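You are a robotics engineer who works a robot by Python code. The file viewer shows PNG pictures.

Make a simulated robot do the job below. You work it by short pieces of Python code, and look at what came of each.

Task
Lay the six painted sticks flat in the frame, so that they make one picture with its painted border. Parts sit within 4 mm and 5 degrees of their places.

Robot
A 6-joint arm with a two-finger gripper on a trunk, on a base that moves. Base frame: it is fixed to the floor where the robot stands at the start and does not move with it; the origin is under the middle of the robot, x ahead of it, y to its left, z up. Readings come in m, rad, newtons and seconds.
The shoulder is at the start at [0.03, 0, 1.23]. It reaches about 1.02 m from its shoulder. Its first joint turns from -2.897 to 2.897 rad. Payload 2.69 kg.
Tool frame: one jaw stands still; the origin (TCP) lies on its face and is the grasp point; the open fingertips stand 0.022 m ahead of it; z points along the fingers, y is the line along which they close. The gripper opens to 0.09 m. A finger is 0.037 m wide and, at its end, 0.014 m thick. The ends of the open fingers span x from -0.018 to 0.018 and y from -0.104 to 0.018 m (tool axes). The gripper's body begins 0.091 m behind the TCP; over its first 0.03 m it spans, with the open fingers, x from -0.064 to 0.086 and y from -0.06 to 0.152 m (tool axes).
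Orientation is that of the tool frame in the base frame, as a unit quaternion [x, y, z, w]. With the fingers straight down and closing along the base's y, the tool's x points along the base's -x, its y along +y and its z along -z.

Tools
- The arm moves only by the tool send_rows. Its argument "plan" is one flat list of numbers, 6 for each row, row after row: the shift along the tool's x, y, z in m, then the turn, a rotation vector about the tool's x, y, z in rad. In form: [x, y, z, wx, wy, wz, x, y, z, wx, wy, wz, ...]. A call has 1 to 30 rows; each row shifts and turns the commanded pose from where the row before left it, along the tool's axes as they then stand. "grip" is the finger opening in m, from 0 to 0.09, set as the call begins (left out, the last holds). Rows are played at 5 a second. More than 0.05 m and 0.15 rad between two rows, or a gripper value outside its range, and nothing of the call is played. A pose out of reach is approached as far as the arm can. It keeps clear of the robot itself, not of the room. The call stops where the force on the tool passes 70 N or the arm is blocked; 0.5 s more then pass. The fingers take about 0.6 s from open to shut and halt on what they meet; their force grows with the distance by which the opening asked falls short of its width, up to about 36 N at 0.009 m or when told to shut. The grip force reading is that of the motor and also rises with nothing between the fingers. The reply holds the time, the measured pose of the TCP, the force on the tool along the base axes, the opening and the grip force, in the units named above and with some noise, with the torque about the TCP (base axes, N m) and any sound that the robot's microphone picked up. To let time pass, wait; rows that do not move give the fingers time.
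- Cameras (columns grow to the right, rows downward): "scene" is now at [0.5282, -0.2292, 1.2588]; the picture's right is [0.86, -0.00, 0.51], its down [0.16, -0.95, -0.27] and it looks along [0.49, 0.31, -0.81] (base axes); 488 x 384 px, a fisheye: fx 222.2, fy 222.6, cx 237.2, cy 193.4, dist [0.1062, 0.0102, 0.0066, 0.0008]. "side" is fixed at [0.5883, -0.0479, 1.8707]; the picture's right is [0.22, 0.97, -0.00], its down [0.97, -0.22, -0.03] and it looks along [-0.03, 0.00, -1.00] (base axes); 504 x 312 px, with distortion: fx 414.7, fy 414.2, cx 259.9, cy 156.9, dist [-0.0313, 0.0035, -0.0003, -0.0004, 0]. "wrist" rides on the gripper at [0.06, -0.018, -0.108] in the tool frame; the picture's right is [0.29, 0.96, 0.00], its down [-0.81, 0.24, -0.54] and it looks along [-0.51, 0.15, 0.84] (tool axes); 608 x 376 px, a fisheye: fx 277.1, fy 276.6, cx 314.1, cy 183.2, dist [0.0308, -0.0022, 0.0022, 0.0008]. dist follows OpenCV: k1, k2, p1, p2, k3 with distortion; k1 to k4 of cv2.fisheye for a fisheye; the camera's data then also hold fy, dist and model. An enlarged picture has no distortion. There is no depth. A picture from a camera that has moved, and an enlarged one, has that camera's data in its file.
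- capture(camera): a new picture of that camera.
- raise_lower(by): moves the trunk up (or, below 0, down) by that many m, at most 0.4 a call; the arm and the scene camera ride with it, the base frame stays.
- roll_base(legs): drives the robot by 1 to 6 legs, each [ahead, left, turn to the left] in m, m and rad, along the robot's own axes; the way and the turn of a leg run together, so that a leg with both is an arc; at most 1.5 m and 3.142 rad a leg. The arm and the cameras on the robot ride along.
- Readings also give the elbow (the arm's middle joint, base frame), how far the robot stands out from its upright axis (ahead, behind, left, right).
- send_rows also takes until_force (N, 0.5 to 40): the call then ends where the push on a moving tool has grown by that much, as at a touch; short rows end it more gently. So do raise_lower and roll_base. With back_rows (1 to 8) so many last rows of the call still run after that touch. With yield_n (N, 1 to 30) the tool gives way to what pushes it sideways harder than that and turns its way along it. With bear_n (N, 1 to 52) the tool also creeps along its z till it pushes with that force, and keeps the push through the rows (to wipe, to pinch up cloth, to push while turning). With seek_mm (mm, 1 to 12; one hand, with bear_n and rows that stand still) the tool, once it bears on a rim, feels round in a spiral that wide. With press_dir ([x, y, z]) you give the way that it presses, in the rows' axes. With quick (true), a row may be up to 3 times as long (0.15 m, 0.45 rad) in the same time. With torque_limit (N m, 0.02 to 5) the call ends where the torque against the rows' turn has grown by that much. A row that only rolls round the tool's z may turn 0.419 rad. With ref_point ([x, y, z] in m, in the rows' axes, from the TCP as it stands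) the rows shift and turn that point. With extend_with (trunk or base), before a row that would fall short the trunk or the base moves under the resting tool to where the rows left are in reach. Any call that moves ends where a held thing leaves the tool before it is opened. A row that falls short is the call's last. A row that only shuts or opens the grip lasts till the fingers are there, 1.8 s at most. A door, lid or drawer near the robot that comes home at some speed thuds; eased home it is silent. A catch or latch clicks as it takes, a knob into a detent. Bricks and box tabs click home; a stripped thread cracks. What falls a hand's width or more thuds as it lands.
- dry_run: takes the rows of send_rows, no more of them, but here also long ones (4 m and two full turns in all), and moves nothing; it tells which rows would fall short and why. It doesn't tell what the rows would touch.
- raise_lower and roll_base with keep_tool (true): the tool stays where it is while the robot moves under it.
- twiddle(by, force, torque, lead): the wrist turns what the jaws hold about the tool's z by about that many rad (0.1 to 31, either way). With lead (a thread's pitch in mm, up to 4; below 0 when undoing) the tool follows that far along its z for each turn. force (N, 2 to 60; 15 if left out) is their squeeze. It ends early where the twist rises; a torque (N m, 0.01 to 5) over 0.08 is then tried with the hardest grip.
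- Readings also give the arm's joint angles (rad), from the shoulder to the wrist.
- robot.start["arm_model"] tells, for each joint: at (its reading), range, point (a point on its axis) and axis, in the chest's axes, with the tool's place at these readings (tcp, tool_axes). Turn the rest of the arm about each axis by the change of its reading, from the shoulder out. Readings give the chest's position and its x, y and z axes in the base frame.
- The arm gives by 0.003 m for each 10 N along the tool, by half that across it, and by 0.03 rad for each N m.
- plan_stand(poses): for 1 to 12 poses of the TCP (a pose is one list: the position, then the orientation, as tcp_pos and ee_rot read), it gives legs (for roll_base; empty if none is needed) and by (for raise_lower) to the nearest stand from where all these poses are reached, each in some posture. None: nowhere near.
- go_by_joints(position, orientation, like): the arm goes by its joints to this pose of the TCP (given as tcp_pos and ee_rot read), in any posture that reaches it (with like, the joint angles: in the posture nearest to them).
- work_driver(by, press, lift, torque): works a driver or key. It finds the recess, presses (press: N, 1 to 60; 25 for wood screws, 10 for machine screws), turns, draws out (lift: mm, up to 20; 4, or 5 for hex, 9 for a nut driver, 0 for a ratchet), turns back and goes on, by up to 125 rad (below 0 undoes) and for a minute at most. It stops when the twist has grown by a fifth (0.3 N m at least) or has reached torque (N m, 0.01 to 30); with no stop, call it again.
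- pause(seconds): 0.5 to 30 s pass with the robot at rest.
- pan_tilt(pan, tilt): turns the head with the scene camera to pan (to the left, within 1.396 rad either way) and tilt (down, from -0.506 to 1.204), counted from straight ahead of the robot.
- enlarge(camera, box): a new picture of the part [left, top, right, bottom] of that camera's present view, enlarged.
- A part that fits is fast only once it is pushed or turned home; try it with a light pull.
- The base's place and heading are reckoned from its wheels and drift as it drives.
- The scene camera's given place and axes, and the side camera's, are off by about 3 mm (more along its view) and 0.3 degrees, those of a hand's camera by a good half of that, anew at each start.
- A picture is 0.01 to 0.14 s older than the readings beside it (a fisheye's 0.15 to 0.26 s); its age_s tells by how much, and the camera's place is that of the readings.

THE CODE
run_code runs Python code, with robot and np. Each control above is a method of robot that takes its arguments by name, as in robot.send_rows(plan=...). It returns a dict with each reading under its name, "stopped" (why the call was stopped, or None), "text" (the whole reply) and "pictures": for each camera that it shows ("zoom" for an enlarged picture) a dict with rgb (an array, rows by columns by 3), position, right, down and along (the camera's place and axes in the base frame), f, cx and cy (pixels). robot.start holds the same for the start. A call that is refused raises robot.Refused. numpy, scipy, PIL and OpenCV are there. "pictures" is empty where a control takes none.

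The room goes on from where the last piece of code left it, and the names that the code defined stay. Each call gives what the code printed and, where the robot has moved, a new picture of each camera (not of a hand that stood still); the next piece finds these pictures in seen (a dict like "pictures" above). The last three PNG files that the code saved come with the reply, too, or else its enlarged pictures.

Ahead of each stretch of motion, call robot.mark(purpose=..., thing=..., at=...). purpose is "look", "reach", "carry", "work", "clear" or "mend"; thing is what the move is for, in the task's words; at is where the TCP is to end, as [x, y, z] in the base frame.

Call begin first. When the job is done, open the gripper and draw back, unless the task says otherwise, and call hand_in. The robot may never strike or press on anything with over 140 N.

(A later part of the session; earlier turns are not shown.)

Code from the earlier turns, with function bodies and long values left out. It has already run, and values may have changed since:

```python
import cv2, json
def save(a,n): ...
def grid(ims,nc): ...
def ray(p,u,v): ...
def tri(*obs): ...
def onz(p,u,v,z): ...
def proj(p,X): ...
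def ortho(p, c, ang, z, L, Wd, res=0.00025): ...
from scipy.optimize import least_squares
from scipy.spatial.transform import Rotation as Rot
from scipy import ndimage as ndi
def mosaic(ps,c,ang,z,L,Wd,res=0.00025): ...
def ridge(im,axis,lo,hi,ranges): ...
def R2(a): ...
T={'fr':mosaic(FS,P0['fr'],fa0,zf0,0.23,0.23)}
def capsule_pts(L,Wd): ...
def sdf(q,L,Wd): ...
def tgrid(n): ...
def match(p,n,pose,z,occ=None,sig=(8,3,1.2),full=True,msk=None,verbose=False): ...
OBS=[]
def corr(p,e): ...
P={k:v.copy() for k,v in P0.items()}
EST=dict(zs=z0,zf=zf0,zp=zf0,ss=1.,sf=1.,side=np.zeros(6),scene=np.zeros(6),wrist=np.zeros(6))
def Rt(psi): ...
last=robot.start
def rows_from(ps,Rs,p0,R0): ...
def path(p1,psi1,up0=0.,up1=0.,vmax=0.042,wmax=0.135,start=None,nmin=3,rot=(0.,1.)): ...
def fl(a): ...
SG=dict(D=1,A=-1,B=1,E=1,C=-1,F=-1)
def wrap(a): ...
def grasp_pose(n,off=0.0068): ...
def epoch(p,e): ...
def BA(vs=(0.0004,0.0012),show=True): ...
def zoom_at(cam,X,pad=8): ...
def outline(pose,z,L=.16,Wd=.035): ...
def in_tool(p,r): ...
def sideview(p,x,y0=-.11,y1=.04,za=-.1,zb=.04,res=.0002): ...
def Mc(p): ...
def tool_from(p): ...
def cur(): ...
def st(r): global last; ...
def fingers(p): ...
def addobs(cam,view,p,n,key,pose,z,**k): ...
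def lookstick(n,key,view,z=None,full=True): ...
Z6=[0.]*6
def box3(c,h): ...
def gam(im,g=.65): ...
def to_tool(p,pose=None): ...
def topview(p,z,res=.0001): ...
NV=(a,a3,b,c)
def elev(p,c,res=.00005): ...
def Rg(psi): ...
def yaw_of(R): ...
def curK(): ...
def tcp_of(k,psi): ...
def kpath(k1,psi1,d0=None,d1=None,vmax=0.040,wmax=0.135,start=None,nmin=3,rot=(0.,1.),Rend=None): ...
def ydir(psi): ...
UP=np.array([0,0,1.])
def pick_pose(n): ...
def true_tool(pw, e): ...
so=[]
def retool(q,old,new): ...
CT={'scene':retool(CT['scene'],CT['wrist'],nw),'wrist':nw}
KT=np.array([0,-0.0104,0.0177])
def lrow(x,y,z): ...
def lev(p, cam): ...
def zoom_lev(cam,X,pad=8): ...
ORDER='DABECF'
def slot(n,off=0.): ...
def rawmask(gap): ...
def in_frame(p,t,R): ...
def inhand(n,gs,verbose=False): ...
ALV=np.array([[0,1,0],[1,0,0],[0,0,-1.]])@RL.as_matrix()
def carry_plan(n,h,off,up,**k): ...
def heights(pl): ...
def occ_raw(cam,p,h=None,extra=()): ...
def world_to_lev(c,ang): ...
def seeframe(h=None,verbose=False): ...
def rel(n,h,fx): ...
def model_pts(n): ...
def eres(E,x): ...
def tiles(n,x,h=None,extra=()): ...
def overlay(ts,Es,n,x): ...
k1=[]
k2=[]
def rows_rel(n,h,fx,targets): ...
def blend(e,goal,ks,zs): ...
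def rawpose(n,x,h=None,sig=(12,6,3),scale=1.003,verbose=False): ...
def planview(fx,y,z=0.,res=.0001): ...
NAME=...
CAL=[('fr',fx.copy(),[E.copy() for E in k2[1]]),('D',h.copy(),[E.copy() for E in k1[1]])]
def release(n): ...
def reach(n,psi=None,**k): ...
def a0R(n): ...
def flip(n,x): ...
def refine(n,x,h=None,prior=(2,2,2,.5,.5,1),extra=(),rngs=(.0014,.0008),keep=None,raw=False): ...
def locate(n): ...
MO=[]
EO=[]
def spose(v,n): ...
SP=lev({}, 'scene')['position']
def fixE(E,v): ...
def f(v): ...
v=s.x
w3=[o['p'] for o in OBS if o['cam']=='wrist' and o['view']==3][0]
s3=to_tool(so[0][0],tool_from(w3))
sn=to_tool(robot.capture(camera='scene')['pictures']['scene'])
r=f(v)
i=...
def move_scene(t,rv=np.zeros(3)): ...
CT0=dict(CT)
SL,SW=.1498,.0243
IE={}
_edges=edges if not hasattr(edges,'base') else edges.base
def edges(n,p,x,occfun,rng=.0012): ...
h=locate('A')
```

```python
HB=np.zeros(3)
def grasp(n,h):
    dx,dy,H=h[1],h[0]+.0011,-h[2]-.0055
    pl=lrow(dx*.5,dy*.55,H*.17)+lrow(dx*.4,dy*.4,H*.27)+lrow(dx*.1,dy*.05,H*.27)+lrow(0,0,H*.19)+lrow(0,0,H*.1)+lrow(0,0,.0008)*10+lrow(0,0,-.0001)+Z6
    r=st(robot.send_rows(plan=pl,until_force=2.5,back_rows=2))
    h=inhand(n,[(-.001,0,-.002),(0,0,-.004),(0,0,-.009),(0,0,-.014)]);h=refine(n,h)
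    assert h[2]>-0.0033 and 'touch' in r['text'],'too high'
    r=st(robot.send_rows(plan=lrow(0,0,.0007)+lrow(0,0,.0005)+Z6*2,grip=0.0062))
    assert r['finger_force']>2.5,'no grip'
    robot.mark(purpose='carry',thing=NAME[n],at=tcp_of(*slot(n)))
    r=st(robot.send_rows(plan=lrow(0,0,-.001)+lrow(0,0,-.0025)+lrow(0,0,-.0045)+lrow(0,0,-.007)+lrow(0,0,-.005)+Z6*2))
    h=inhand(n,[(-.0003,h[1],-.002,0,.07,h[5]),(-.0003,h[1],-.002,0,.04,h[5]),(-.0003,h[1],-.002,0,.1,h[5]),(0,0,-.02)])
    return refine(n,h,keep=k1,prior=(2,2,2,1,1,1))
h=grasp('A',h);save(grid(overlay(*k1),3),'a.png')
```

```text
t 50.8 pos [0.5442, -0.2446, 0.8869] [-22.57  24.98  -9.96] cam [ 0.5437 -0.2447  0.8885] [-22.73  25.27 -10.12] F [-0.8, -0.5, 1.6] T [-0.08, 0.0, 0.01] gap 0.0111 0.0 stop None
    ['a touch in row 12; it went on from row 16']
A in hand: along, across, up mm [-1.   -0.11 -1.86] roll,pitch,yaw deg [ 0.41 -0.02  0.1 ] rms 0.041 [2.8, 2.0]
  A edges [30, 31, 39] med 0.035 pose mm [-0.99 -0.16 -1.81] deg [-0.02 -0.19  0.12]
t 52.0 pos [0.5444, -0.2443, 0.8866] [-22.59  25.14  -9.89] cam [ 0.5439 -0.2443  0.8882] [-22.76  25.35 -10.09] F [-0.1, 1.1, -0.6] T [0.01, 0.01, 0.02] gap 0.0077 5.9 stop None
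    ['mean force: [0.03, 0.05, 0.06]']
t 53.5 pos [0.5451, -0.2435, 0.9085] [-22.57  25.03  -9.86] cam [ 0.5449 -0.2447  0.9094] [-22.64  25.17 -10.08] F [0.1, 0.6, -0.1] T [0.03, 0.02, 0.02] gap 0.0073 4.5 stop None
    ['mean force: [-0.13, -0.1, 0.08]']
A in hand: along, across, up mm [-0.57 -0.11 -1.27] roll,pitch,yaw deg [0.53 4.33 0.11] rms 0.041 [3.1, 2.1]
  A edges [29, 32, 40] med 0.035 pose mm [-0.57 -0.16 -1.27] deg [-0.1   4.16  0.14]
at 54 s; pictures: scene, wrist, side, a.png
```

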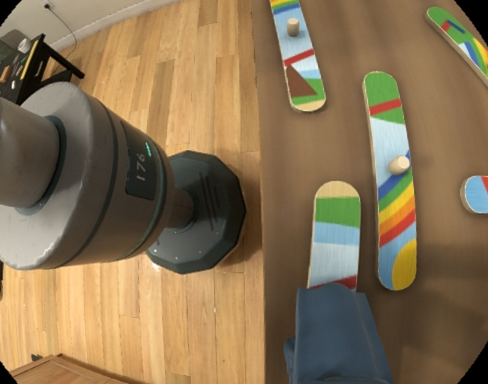

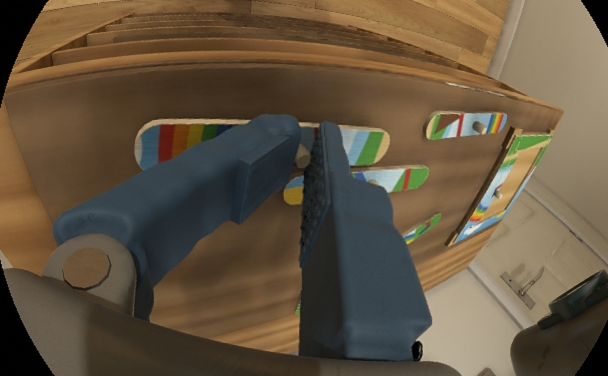

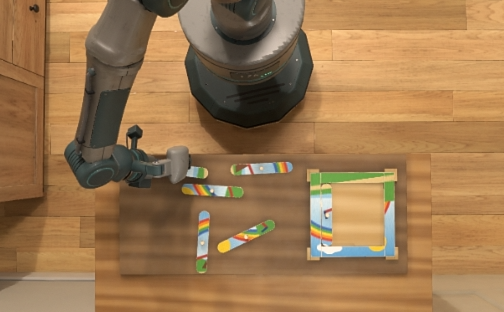

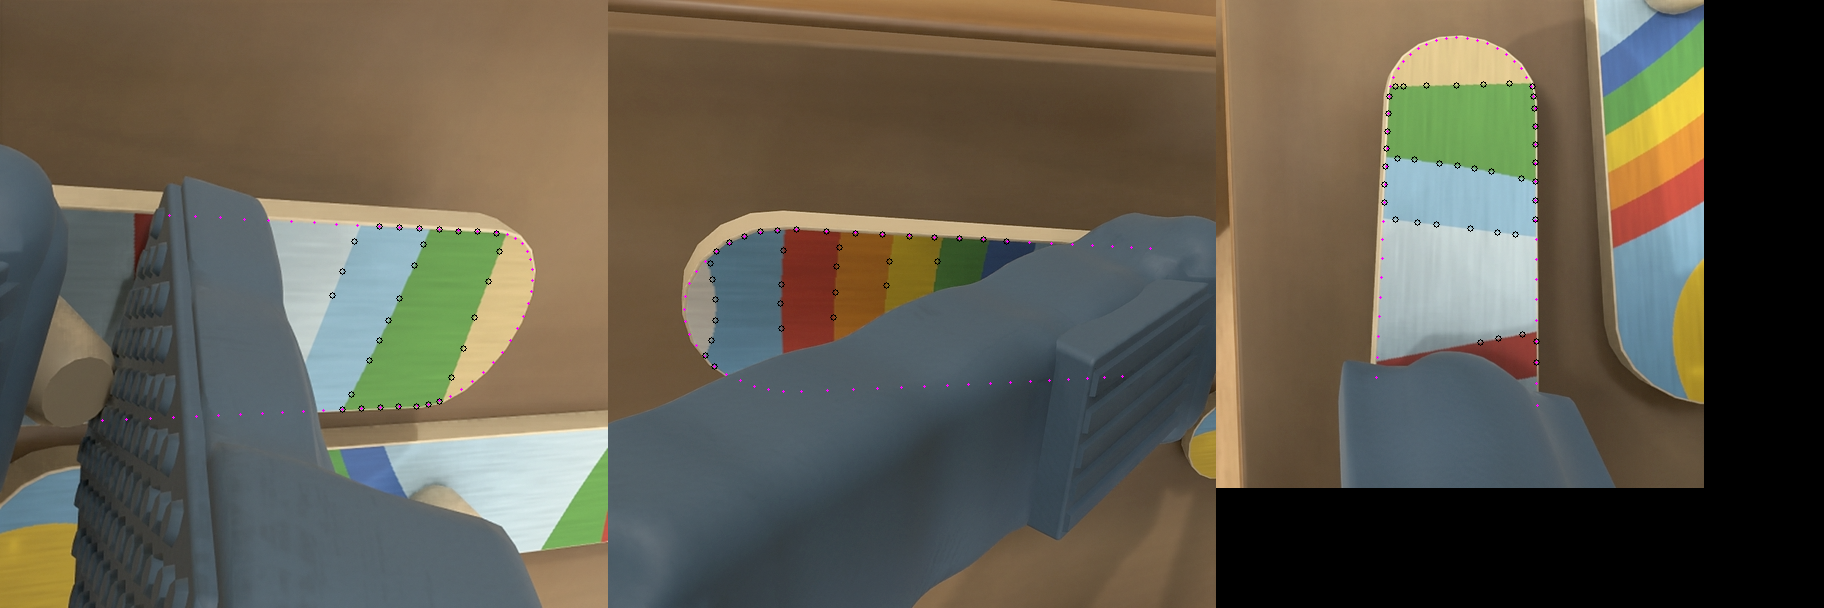

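```python
def measure(n,h,dp=0.):
    h=refine(n,h+[0,0,0,0,dp,0],keep=k1,prior=(2,2,2,1,1,1));fx=seeframe(h);fx=refine('fr',fx,h,keep=k2);return h,fx,rel(n,h,fx)
def carry(n,h,off=.005,up=.010,**k):
    c,_=slot(n);d=c-curK()[0];d[2]=0;d/=np.linalg.norm(d)
    pl=carry_plan(n,h,off,up,d0=UP*.055+d*.02,d1=UP*.065,vmax=.034,wmax=.125,rot=(0.03,.92),**k)+Z6*2
    t=robot.dry_run(plan=pl[:180])['text'];print(len(pl)//6,t);assert 'every row' in t
    for i in range(0,len(pl),180):
        r=st(robot.send_rows(plan=pl[i:i+180]));assert not r['stopped']
    print(r['joint angles'])
    return measure(n,h)
h,fx,e=carry('A',h);save(planview(fx,e[1]-.004),'a.png')
```

```text
21 every row is in reach
t 58.5 pos [0.7333, 0.1086, 0.9026] [78.97  6.55 30.41] cam [0.7329 0.1082 0.9028] [78.89  6.59 30.54] F [0.0, 0.4, 0.8] T [0.02, 0.06, 0.0] gap 0.0073 4.7 stop None
    ['mean force: [-0.04, 0.38, 0.07]']
[-0.12, 0.794, 0.0, 1.199, 0.175, 1.66, -1.255]
  A edges [24, 28, 40] med 0.278 pose mm [ 0.11 -0.48 -3.19] deg [1.47 2.93 1.06]
  fr seen: rms 0.451 [(10.5, 6), (10.0, 3)]
  frame vs expected mm [-6.74  2.79 -1.95] [-0.07  0.2  -0.2 ]
  fr edges [53, 27, 57, 7, 54, 28, 26, 0] med 0.338 pose mm [ -8.46 -30.36 -10.09] deg [  -0.36    4.62 -179.71]
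   A in frame mm [ -8.14 -29.79   7.76] deg [-1.81  1.71  0.79]
at 58 s; pictures: scene, wrist, side, a.png
```

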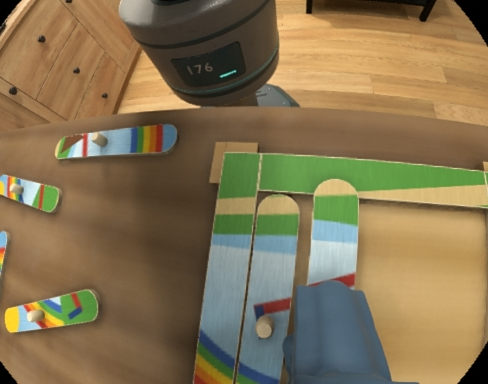

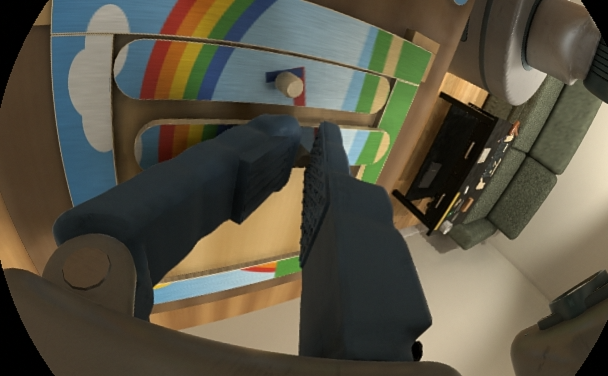

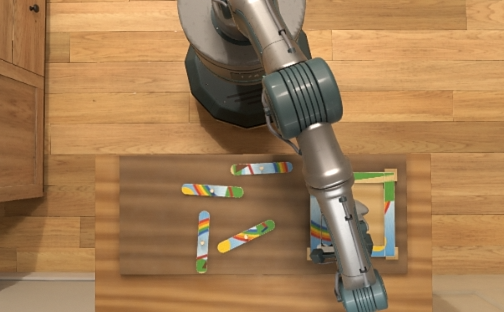

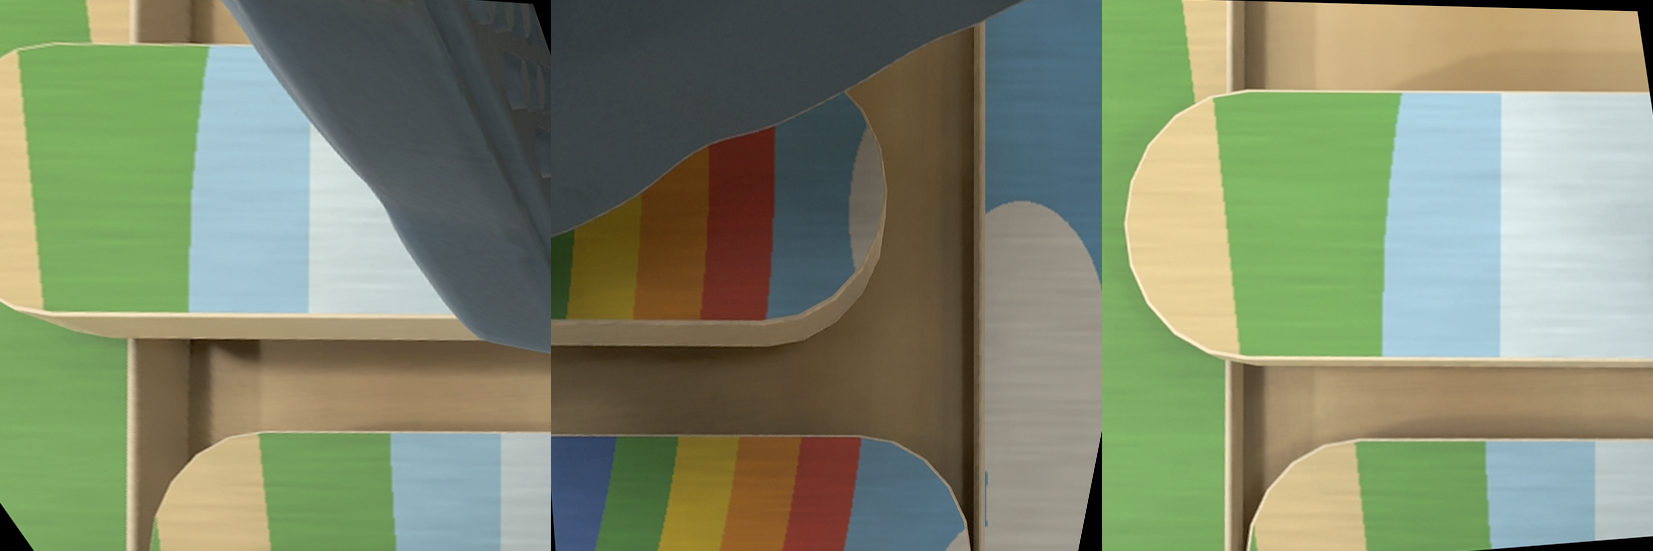

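```python
hp=[to_tool(robot.start['pictures']['scene'],tool_from(robot.start['pictures']['wrist'])),corr(NV[0],-EST['scene']),sn]
A_=np.concatenate([np.c_[np.eye(3),Mc(q).as_matrix()] for q in hp]);b_=np.concatenate([q['position'] for q in hp]);sol=np.linalg.lstsq(A_,b_,rcond=None)[0];print(sol,A_@sol-b_)
PIV=ALV@(sol[:3]-KT)
def playE(E,u):
    E=E.copy();m=np.linalg.norm(E[:,:3]-SP,axis=1)<.01
    if m.any(): R=Rot.from_rotvec(u[3:]);E[m,:3]=R.apply(E[m,:3]-PIV)+PIV+u[:3];E[m,3:6]=R.apply(E[m,3:6])
    return E
def apd(x0,d): return np.r_[x0[:3]+d[:3],(Rot.from_rotvec(d[3:])*Rot.from_rotvec(x0[3:])).as_rotvec()]
def joint(items,h=None,rngs=(.0016,.001,.0007)):
    """items: (name, pose with the template's own axes, prior); the first is the held stick if h is given"""
    xs0=[np.array(x,float) for n,x,_ in items];ws=np.concatenate([np.r_[np.array(w[:3])*1e-3,np.radians(w[3:])] for _,_,w in items]);d=np.zeros(len(ws))
    tss=[tiles(n,x,h if i else None) for i,(n,x,_) in enumerate(items)];tot=np.zeros(6)
    for rng in rngs:
        Ess=[[edges(n,p,apd(x0,d[6*i:][:6]),of,rng) for p,of in ts] for i,((n,_,_),x0,ts) in enumerate(zip(items,xs0,tss))];EE=[np.concatenate(Es) for Es in Ess]
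        def f(y): return np.r_[np.concatenate([eres(playE(E,y[-6:]),apd(x0,y[6*i:][:6])) for i,(E,x0) in enumerate(zip(EE,xs0))])/.08,2*y[:-6]/ws,2*(y[-6:]+tot)/np.repeat([.0002,.01],3)]
        y=least_squares(f,np.r_[d,np.zeros(6)],x_scale=1e-3,loss='soft_l1').x;d=y[:-6];u=y[-6:];tot+=u
        med=[round(float(np.median(abs(eres(playE(E,u),apd(x0,d[6*i:][:6]))))),3) for i,(E,x0) in enumerate(zip(EE,xs0))]
        c=lev({},'scene')['position'];move_scene(Rot.from_rotvec(u[3:]).apply(c-PIV)+PIV+u[:3]-c,u[3:])
        tss=[[(lev(p,'scene') if np.linalg.norm(p['position']-SP)<.01 else p,of) for p,of in ts] for ts in tss]
    xs=[apd(x0,d[6*i:][:6]) for i,x0 in enumerate(xs0)]
    print('  joint: n',[len(E) for E in EE],'med',med,'play',np.round(tot*1e3,2))
    k1[:]=[tss[0],Ess[0],items[0][0],xs[0]]
    return xs
def showh(n,x): print(' ',n,'in hand mm',np.round(x[:3]*1e3,2),'deg',np.round(np.degrees(x[3:]),2));return x
def measure(n,h,dp=0.,tight=False):
    CT['scene']=CT0['scene'];h=h+[0,0,0,0,dp,0];fx=seeframe(h)
    xs=joint([(n,flip(n,h),(.3,.3,.3,.2,.2,.2) if tight else (1,1,1,.5,1.5,1)),('fr',fx,(2,2,2,.5,.5,1))],h)
    h=showh(n,flip(n,xs[0]));return h,xs[1],rel(n,h,xs[1])
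P['fr'][:2]+=R2(P['fr'][2])@[.005,0]
hA=np.r_[-.00057,-.00016,-.00127,np.radians([-.1,4.16,.14])]
h,fx,e=measure('A',hA)
```

```text
[-0.      0.0899 -0.1619  0.0003 -0.0257  0.0901] [ 0.0005  0.0005  0.0001 -0.0002 -0.0001  0.     -0.0003 -0.0005 -0.0001]
  fr seen: rms 0.454 [(10.3, 6), (10.1, 3)]
  frame vs expected mm [-1.75  2.81 -2.32] [-0.07  0.2  -0.21]
  joint: n [96, 259] med [0.023, 0.061] play [-1.41 -0.11  0.21 -3.02 -0.91 -1.27]
  A in hand mm [-0.66 -0.07 -1.06] deg [-0.18  4.4   0.07]
   A in frame mm [ -8.26 -30.71   9.89] deg [ 0.07 -0.22 -0.07]
at 58 s; pictures: 523_zoom.png, 525_zoom.png, 527_zoom.png
```

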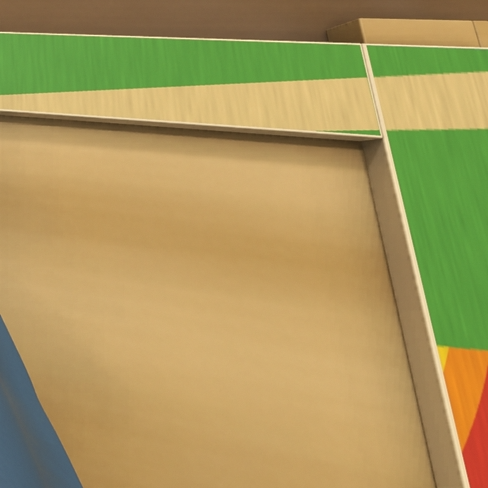

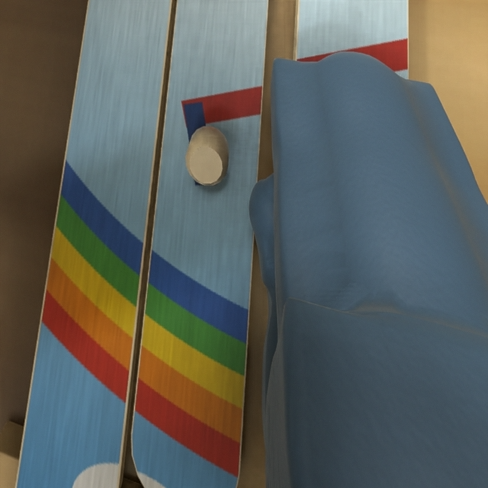

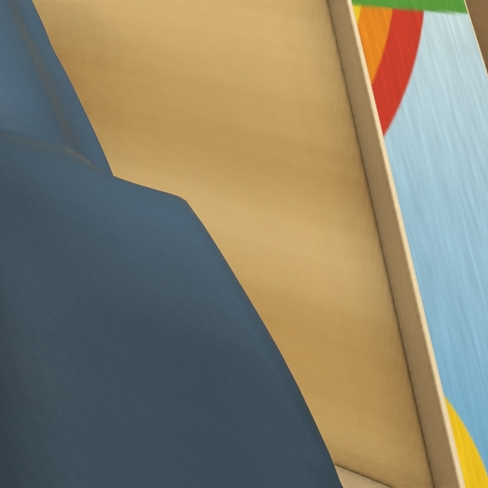

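```python
import inspect
def joint(items,h=None,rngs=(.0018,.001,.0007)):
    xs0=[np.array(x,float) for n,x,_ in items];ws=np.concatenate([np.r_[np.array(w[:3])*1e-3,np.radians(w[3:])] for _,_,w in items]);d=np.zeros(len(ws))
    tss=[tiles(n,x,h if i else None) for i,(n,x,_) in enumerate(items)];tot=np.zeros(6)
    for rng in rngs:
        Ess=[[edges(n,p,apd(x0,d[6*i:][:6]),of,rng) for p,of in ts] for i,((n,_,_),x0,ts) in enumerate(zip(items,xs0,tss))];EE=[np.concatenate(Es) for Es in Ess]
        def f(y): return np.r_[np.concatenate([eres(playE(E,y[-6:]),apd(x0,y[6*i:][:6])) for i,(E,x0) in enumerate(zip(EE,xs0))])/.08,2*y[:-6]/ws,2*(y[-6:]+tot)/np.repeat([.001,.004],3)]
        y=least_squares(f,np.r_[d,np.zeros(6)],x_scale=1e-3,loss='soft_l1').x;d=y[:-6];u=y[-6:];tot+=u
        med=[round(float(np.median(abs(eres(playE(E,u),apd(x0,d[6*i:][:6]))))),3) for i,(E,x0) in enumerate(zip(EE,xs0))]
        c=lev({},'scene')['position'];move_scene(Rot.from_rotvec(u[3:]).apply(c-PIV)+PIV+u[:3]-c,u[3:])
        tss=[[(lev(p,'scene') if np.linalg.norm(p['position']-SP)<.01 else p,of) for p,of in ts] for ts in tss]
    xs=[apd(x0,d[6*i:][:6]) for i,x0 in enumerate(xs0)]
    print('  joint: n',[len(E) for E in EE],'med',med,'play',np.round(tot*1e3,2))
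    k1[:]=[tss[0],Ess[0],items[0][0],xs[0]]
    return xs
def align(n,h,fx,e,y,z=.0052):
    goal=np.r_[0,y,0,0,0,0];zs=[e[2]+(z-e[2])*k for k in(.15,.5,.85,1)]
    st(robot.send_rows(plan=rows_rel(n,h,fx,blend(e,goal,[.25,.68,.94,1],zs))+Z6*2))
    return measure(n,h)
h,fx,e=align('A',h,fx,e,-.0355);save(planview(fx,e[1]-.004),'a.png')
```

```text
t 59.7 pos [0.7396, 0.1023, 0.8976] [78.87  6.5  30.51] cam [0.7387 0.1017 0.8979] [78.95  6.6  30.65] F [0.6, -1.0, -0.6] T [0.01, 0.0, 0.02] gap 0.0073 5.3 stop None
    ['mean force: [0.29, -0.21, 0.04]']
  fr seen: rms 0.514 [(8.8, 4), (10.2, 3)]
  frame vs expected mm [-0.54  0.87 -2.01] [-0.12 -0.13 -0.08]
  joint: n [94, 266] med [0.027, 0.064] play [-1.65 -0.73  0.04 -0.81 -1.8  -0.35]
  A in hand mm [-0.7  -0.05 -0.95] deg [-0.25  4.56 -0.  ]
   A in frame mm [ -0.27 -37.79   4.56] deg [ 0.17 -0.34 -0.14]
at 60 s; pictures: scene, wrist, side, a.png
```

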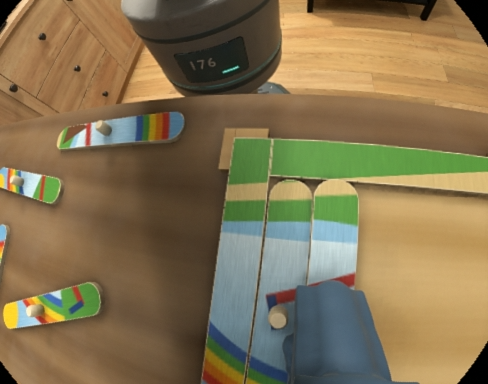

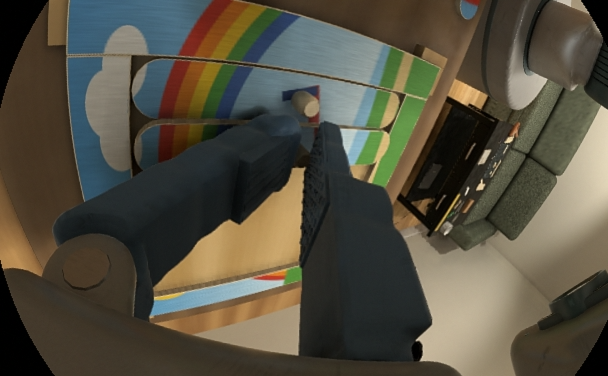

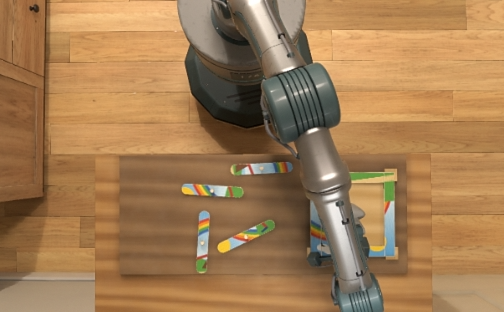

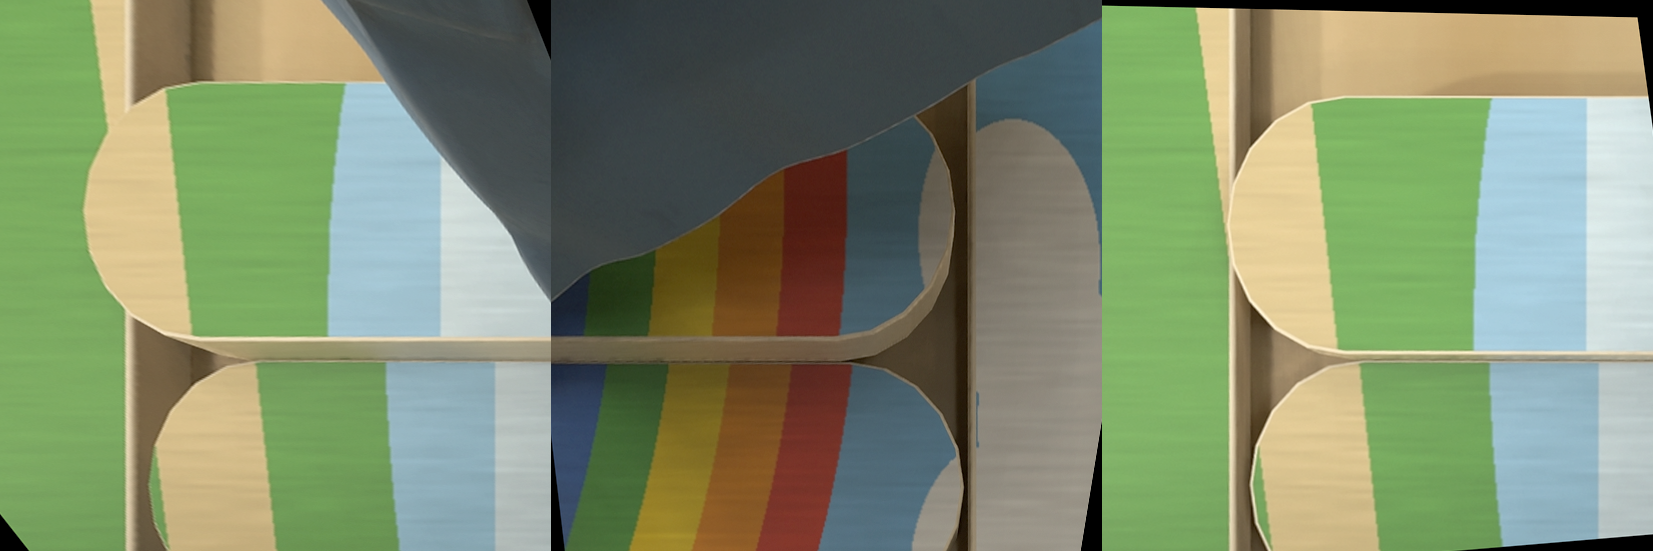

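```python
def lower(n,h,fx,e,y,x=0.,zend=.0003):
    goal=np.r_[x,y,0,e[3]/2,e[4]/2,0];zs=[e[2]+(zend-e[2])*k for k in(.03,.2,.5,.8,1)]
    st(robot.send_rows(plan=rows_rel(n,h,fx,blend(e,goal,[.65,1,1,1,1],zs))+Z6*2,until_force=2))
    return measure(n,h)
h,fx,e=lower('A',h,fx,e,-.0360);save(planview(fx,e[1]-.01),'a.png')
```

```text
t 61.3 pos [0.7411, 0.1044, 0.8935] [79.18  6.3  31.01] cam [0.7396 0.1032 0.8946] [79.31  6.39 31.26] F [0.8, 0.6, -0.4] T [0.0, -0.01, -0.03] gap 0.0073 5.5 stop None
    ['mean force: [-0.04, 0.17, -0.51]']
  fr seen: rms 0.524 [(9.8, 4), (10.6, 3)]
  frame vs expected mm [-0.79  1.6  -1.01] [-0.11 -0.12 -0.12]
  joint: n [94, 258] med [0.028, 0.07] play [-1.72 -0.83  0.11 -0.65 -2.34 -0.26]
  A in hand mm [-0.69 -0.13 -1.07] deg [-0.32  4.73 -0.02]
   A in frame mm [ -0.15 -35.36   0.16] deg [0.08 0.1  0.33]
at 61 s; pictures: scene, wrist, side, a.png
```

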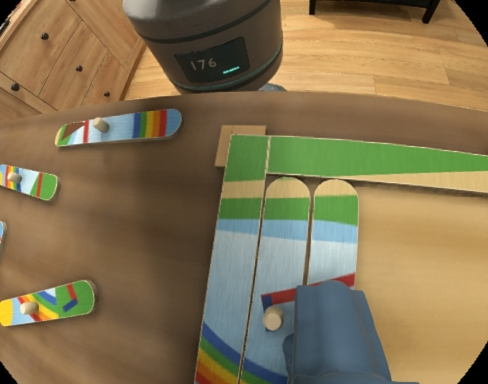

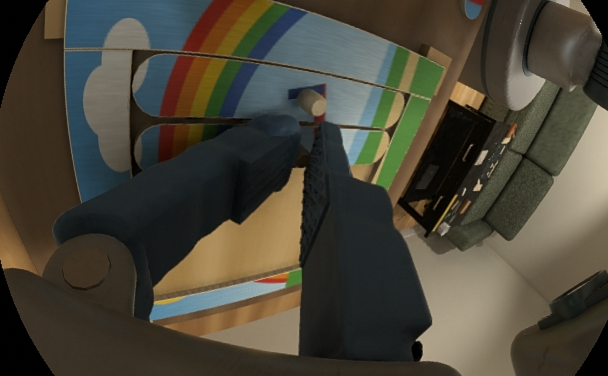

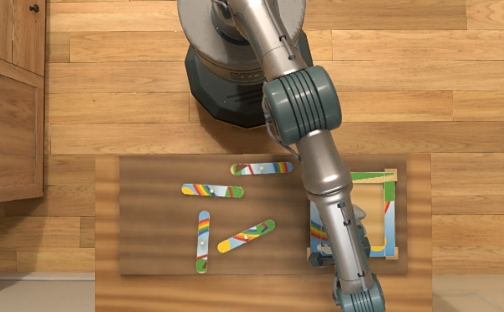

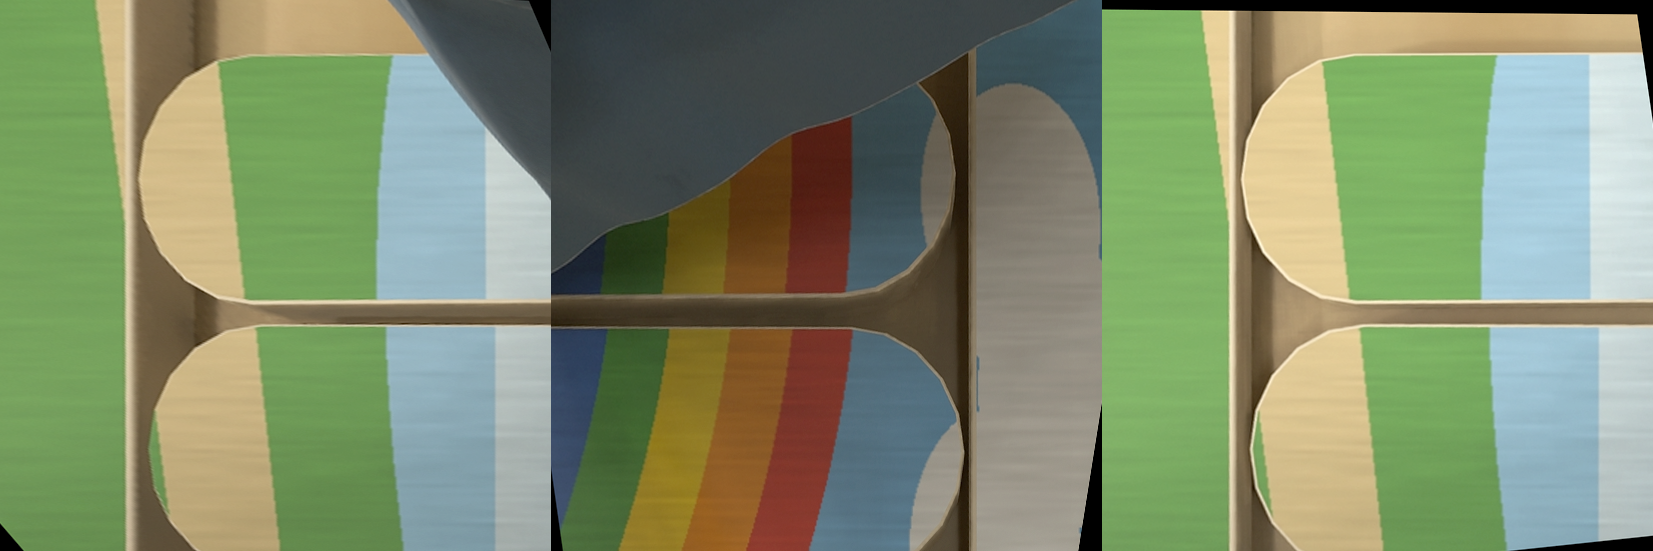

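```python
def slide(n,h,fx,e,y):
    goal=np.r_[0,y,0,e[3],e[4],0]
    st(robot.send_rows(plan=rows_rel(n,h,fx,blend(e,goal,[.35,.7,.9,1],[e[2]]*4))+Z6*2,until_force=1.5))
    return measure(n,h)
h,fx,e=slide('A',h,fx,e,-.0381);save(planview(fx,-.053),'a.png')
```

```text
t 62.4 pos [0.7405, 0.1025, 0.8924] [79.12  6.35 31.34] cam [0.7409 0.1028 0.8935] [79.15  6.38 31.29] F [0.8, 0.2, 0.5] T [-0.02, -0.01, 0.02] gap 0.0073 5.1 stop stopped in row 3: the force on the tool changed by as much as was asked; the commanded pose now lies on the row's line, as far along as the tool got
    ["stopped in row 3: the force on the tool changed by as much as was asked; the commanded pose now lies on the row's line, as far along as the tool got"]
  fr seen: rms 0.514 [(10.5, 4), (10.7, 3)]
  frame vs expected mm [-1.78  0.5  -2.05] [-0.08 -0.11 -0.01]
  joint: n [93, 260] med [0.03, 0.076] play [-1.65 -0.79  0.11 -0.93 -2.    0.02]
  A in hand mm [-0.69 -0.19 -1.11] deg [-0.47  4.8  -0.04]
   A in frame mm [  0.21 -36.58   0.09] deg [0.2  0.13 0.02]
at 62 s; pictures: scene, wrist, side, a.png
```

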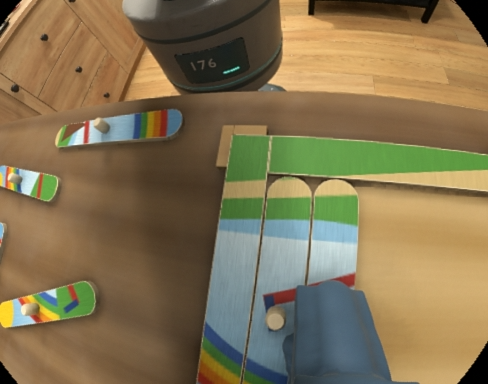

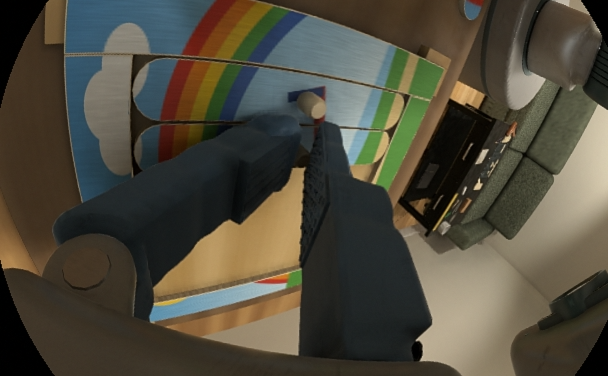

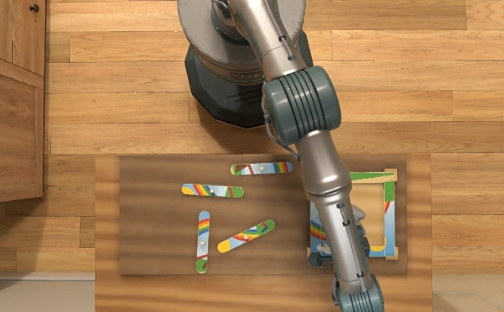

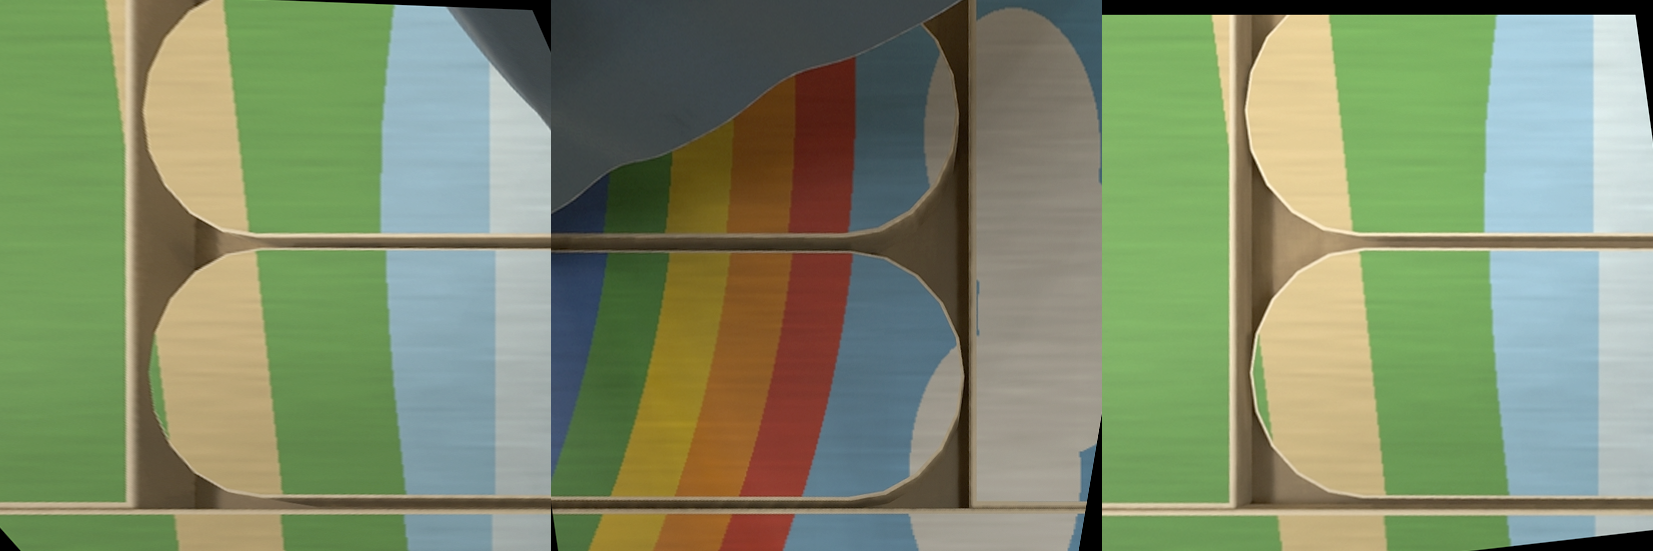

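```python
def slide(n,h,fx,e,y):
    goal=np.r_[0,y,0,e[3],e[4],0]
    st(robot.send_rows(plan=rows_rel(n,h,fx,blend(e,goal,[.4,.8,1],[e[2]]*3))+Z6*2,until_force=3))
    return measure(n,h)
def locate(n):
    x0=flip(n,world_to_lev(np.r_[P[n][:2],EST['zs']],P[n][2]));print('  expected',x0[:3]*1e3,np.degrees(x0[3:]));CT['scene']=CT0['scene']
    h=inhand(n,[x0,x0+[.002,0,0,0,0,0],x0-[.002,0,0,0,0,0],x0+[0,.002,0,0,0,0],x0-[0,.002,0,0,0,0]]);h[3:5]=x0[3:5]
    return showh(n,flip(n,joint([(n,flip(n,h),(2,2,2,.2,.2,1))])[0]))
h,fx,e=slide('A',h,fx,e,-.0383);im=planview(fx,-.053)
if e[1]<-.0374 and abs(e[2])<.001:
    release('A');reach('B');h=locate('B')
    z=robot.enlarge(camera='side',box=[282,168,424,258])['pictures']['zoom'];save(z['rgb'],'b.png')
save(im,'a.png')
```

```text
t 63.6 pos [0.7394, 0.1003, 0.8951] [79.12  6.35 31.34] cam [0.7395 0.1005 0.8931] [79.19  6.43 31.31] F [0.8, 0.8, 1.4] T [0.01, 0.02, 0.02] gap 0.0073 4.4 stop None
    ['mean force: [-0.04, 0.37, 1.1]']
  fr seen: rms 0.502 [(9.2, 4), (10.4, 3)]
  frame vs expected mm [-0.65  1.67 -2.51] [-0.1  -0.13 -0.01]
  joint: n [94, 262] med [0.028, 0.07] play [-1.73 -0.71  0.12 -1.06 -2.29 -0.26]
  A in hand mm [-0.7  -0.15 -1.05] deg [-0.53  4.85 -0.11]
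   A in frame mm [  0.52 -37.92   0.17] deg [ 0.25  0.07 -0.03]
t 65.0 pos [0.7405, 0.1006, 0.9134] [78.97  6.46 31.09] cam [0.741  0.101  0.9144] [79.04  6.3  31.39] F [0.5, -0.2, -0.1] T [0.01, -0.02, 0.02] gap 0.0112 0.1 stop None
17 every row is in reach
t 69.1 pos [0.5839, -0.0459, 0.9082] [-11.57  26.43  -5.56] cam [ 0.583  -0.0462  0.9088] [-11.68  26.67  -5.65] F [-0.1, 0.1, -0.5] T [0.0, -0.02, -0.03] gap 0.0112 0.1 stop None
    ['mean force: [-0.31, 0.18, -0.58]']
[0.377, 0.202, 0.0, 2.162, 0.579, 0.955, -0.579]
  expected [ -1.2728  -1.7519 -20.8955] [0.3444 0.2199 0.334 ]
B in hand: along, across, up mm [ -0.35  -3.16 -21.13] roll,pitch,yaw deg [0.72 0.41 0.22] rms 0.049 [4.0, 1.6]
  joint: n [166] med [0.023] play [-0.13 -0.26  0.13  0.08 -0.4  -0.08]
  B in hand mm [ -0.36  -3.28 -20.99] deg [0.21 0.22 0.18]
at 69 s; pictures: scene, wrist, side, b.png, a.png
```

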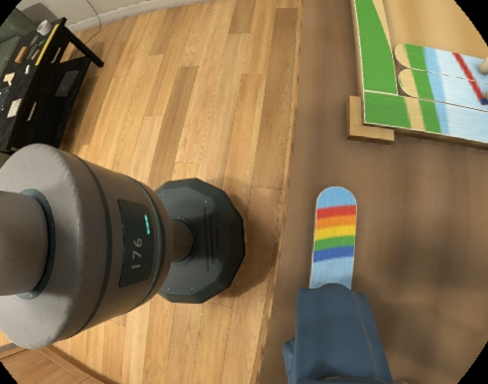

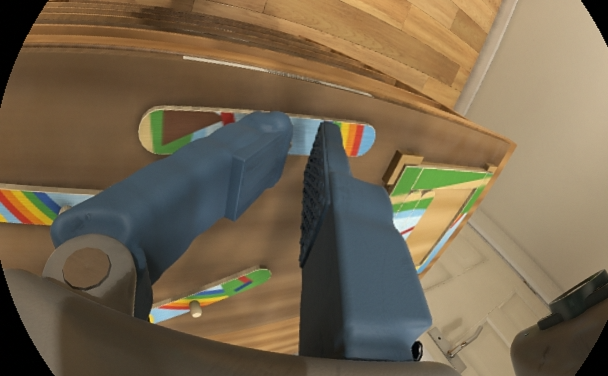

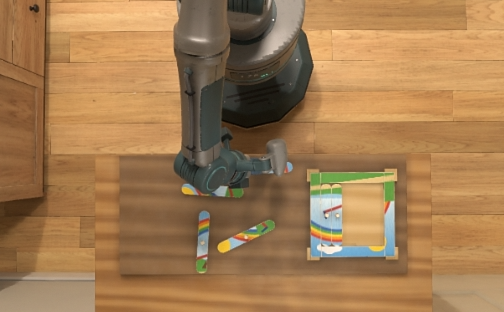

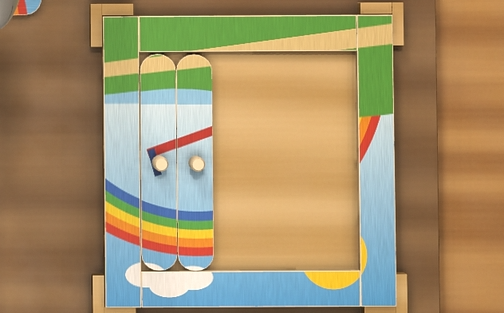

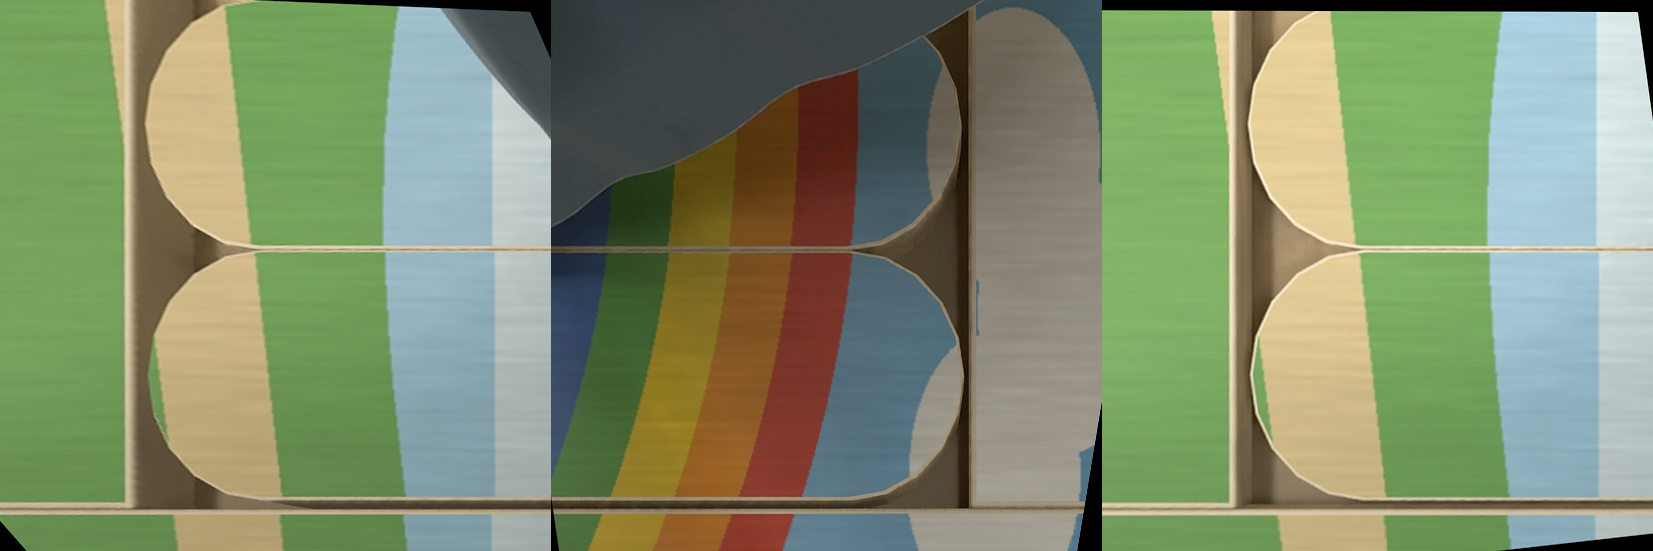

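```python
COR={1:np.array([-.001,.0025]),-1:np.array([.003,-.0024])}
def packed(n): return -.0635+.025*ORDER.index(n)
def carry_plan(n,h,off,up,**k):
    f=P['fr'];c=np.r_[f[:2]+R2(f[2])@(np.array([0,packed(n)+off])+COR[SG[n]]),EST['zf']];ps=slot(n)[1]-h[5];X=ydir(ps);Y=np.cross(UP,X)
    return kpath(c+UP*(up-h[2])-X*h[0]-Y*h[1],ps,Rend=-X*h[3]-Y*h[4],**k)
h=grasp('B',h)
assert last['finger_force']>2.5 and h[2]>-.003
h,fx,e=carry('B',h,off=.004,up=.009);save(planview(fx,e[1]-.008),'a.png')
```

```text
t 72.5 pos [0.5874, -0.0461, 0.8876] [-11.54  26.44  -5.44] cam [ 0.5872 -0.0468  0.8891] [-11.57  26.52  -5.57] F [-0.7, -0.6, 1.5] T [-0.03, 0.01, 0.03] gap 0.0112 0.1 stop None
    ['a touch in row 12; it went on from row 16']
B in hand: along, across, up mm [-1.58 -0.4  -2.14] roll,pitch,yaw deg [0.31 0.04 0.19] rms 0.018 [2.9, 1.9]
  B edges [20, 58, 83] med 0.021 pose mm [-1.58 -0.39 -1.81] deg [0.11 0.12 0.2 ]
t 73.7 pos [0.5882, -0.0467, 0.8882] [-11.65  26.47  -5.35] cam [ 0.5873 -0.0463  0.889 ] [-11.55  26.54  -5.5 ] F [0.2, 0.1, 0.9] T [-0.04, -0.01, 0.02] gap 0.0071 3.7 stop None
    ['mean force: [-0.07, -0.14, 0.33]']
t 75.2 pos [0.5883, -0.0457, 0.9061] [-11.65  26.32  -5.45] cam [ 0.587  -0.0477  0.9083] [-11.74  26.64  -5.57] F [0.4, -0.5, 0.0] T [-0.03, 0.02, 0.0] gap 0.0069 2.3 stop None
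    ['mean force: [-0.04, -0.03, 0.15]']
B in hand: along, across, up mm [-0.89 -0.2  -2.31] roll,pitch,yaw deg [0.24 9.01 0.06] rms 0.049 [4.1, 2.4]
  B edges [18, 49, 85] med 0.022 pose mm [-0.85 -0.42 -1.92] deg [0.02 9.16 0.26]
Traceback (most recent call last):
  File "code49", line 8, in <module>
    assert last['finger_force']>2.5 and h[2]>-.003
           ^^^^^^^^^^^^^^^^^^^^^^^^^^^^^^^^^^^^^^^
AssertionError
at 75 s; pictures: scene, wrist, side, 725_zoom.png, 727_zoom.png, 730_zoom.png
```

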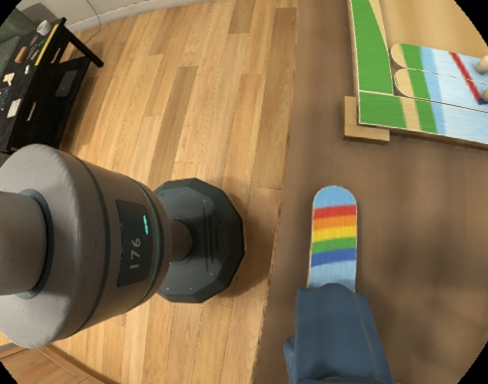

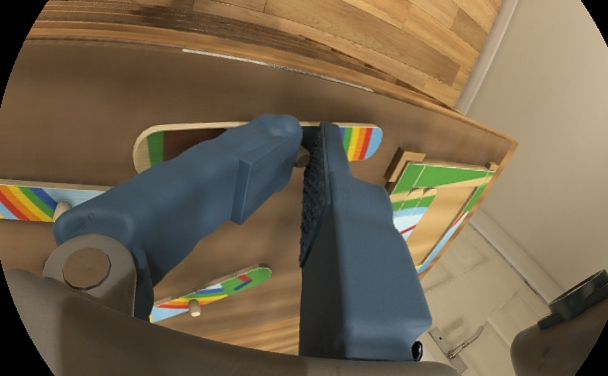

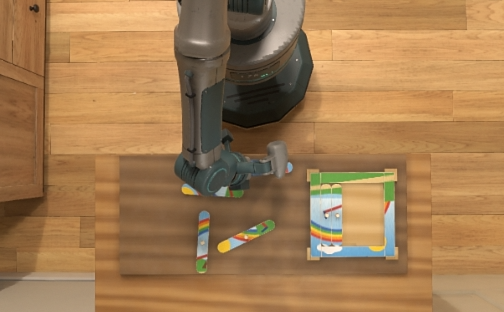

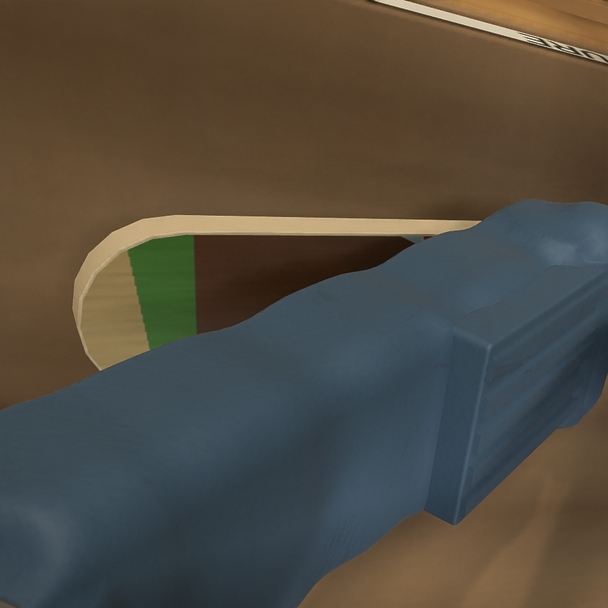

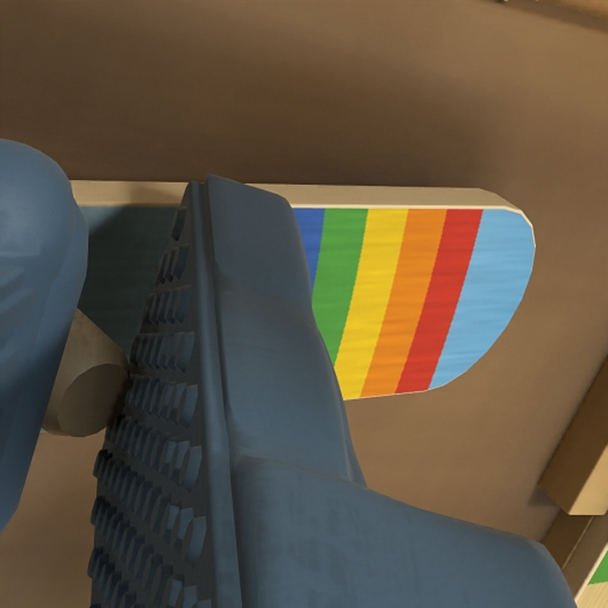

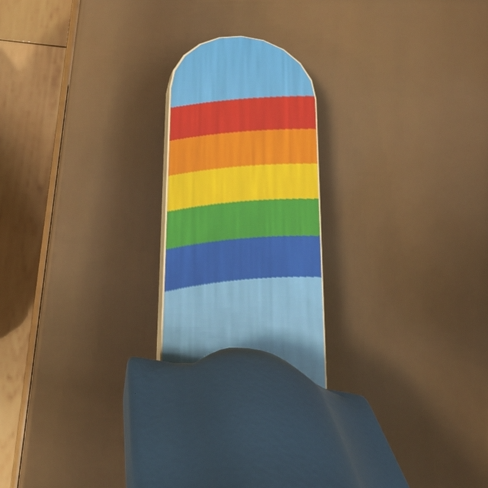

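```python
robot.mark(purpose='mend',thing=NAME['B'],at=tcp_of(*pick_pose('B')))
r=st(robot.send_rows(plan=lrow(0,0,.005)+lrow(0,0,.006)+lrow(0,0,.0045)+lrow(0,0,.002)))
r=st(robot.send_rows(plan=lrow(0,.0005,0)+lrow(0,.0003,.0002)+lrow(0,0,.0006)*6+lrow(0,0,.0008)+Z6,grip=0.0108,until_force=2.5,back_rows=2))
def quick(n,gs,prior=(1,1,1,.5,1,1)):
    h=inhand(n,gs);return showh(n,flip(n,joint([(n,flip(n,h),prior)])[0]))
h=quick('B',[(-.001,0,-.002)])
```

```text
t 76.4 pos [0.5869, -0.0458, 0.8892] [-11.42  26.45  -5.41] cam [ 0.5883 -0.0452  0.8915] [-11.52  26.59  -5.43] F [0.5, 0.3, -0.3] T [0.01, -0.02, -0.02] gap 0.0069 1.7 stop None
t 79.1 pos [0.5869, -0.0462, 0.8873] [-11.42  26.45  -5.41] cam [ 0.587  -0.0459  0.8896] [-11.65  26.61  -5.46] F [-0.9, 0.7, 0.4] T [0.0, 0.01, 0.02] gap 0.0108 0.0 stop None
    ['mean force: [-0.38, 0.23, -0.03]', 'a touch in row 9; it went on from row 10']
B in hand: along, across, up mm [ 0.19 -0.5  -2.04] roll,pitch,yaw deg [0.05 0.09 0.07] rms 0.018 [2.7, 1.9]
  joint: n [163] med [0.019] play [-0.08 -0.12 -0.07  0.68 -0.5   0.3 ]
  B in hand mm [ 0.21 -0.49 -1.78] deg [-0.    0.09  0.11]
at 79 s; pictures: scene, wrist, side, 742_zoom.png, 744_zoom.png, 747_zoom.png
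```

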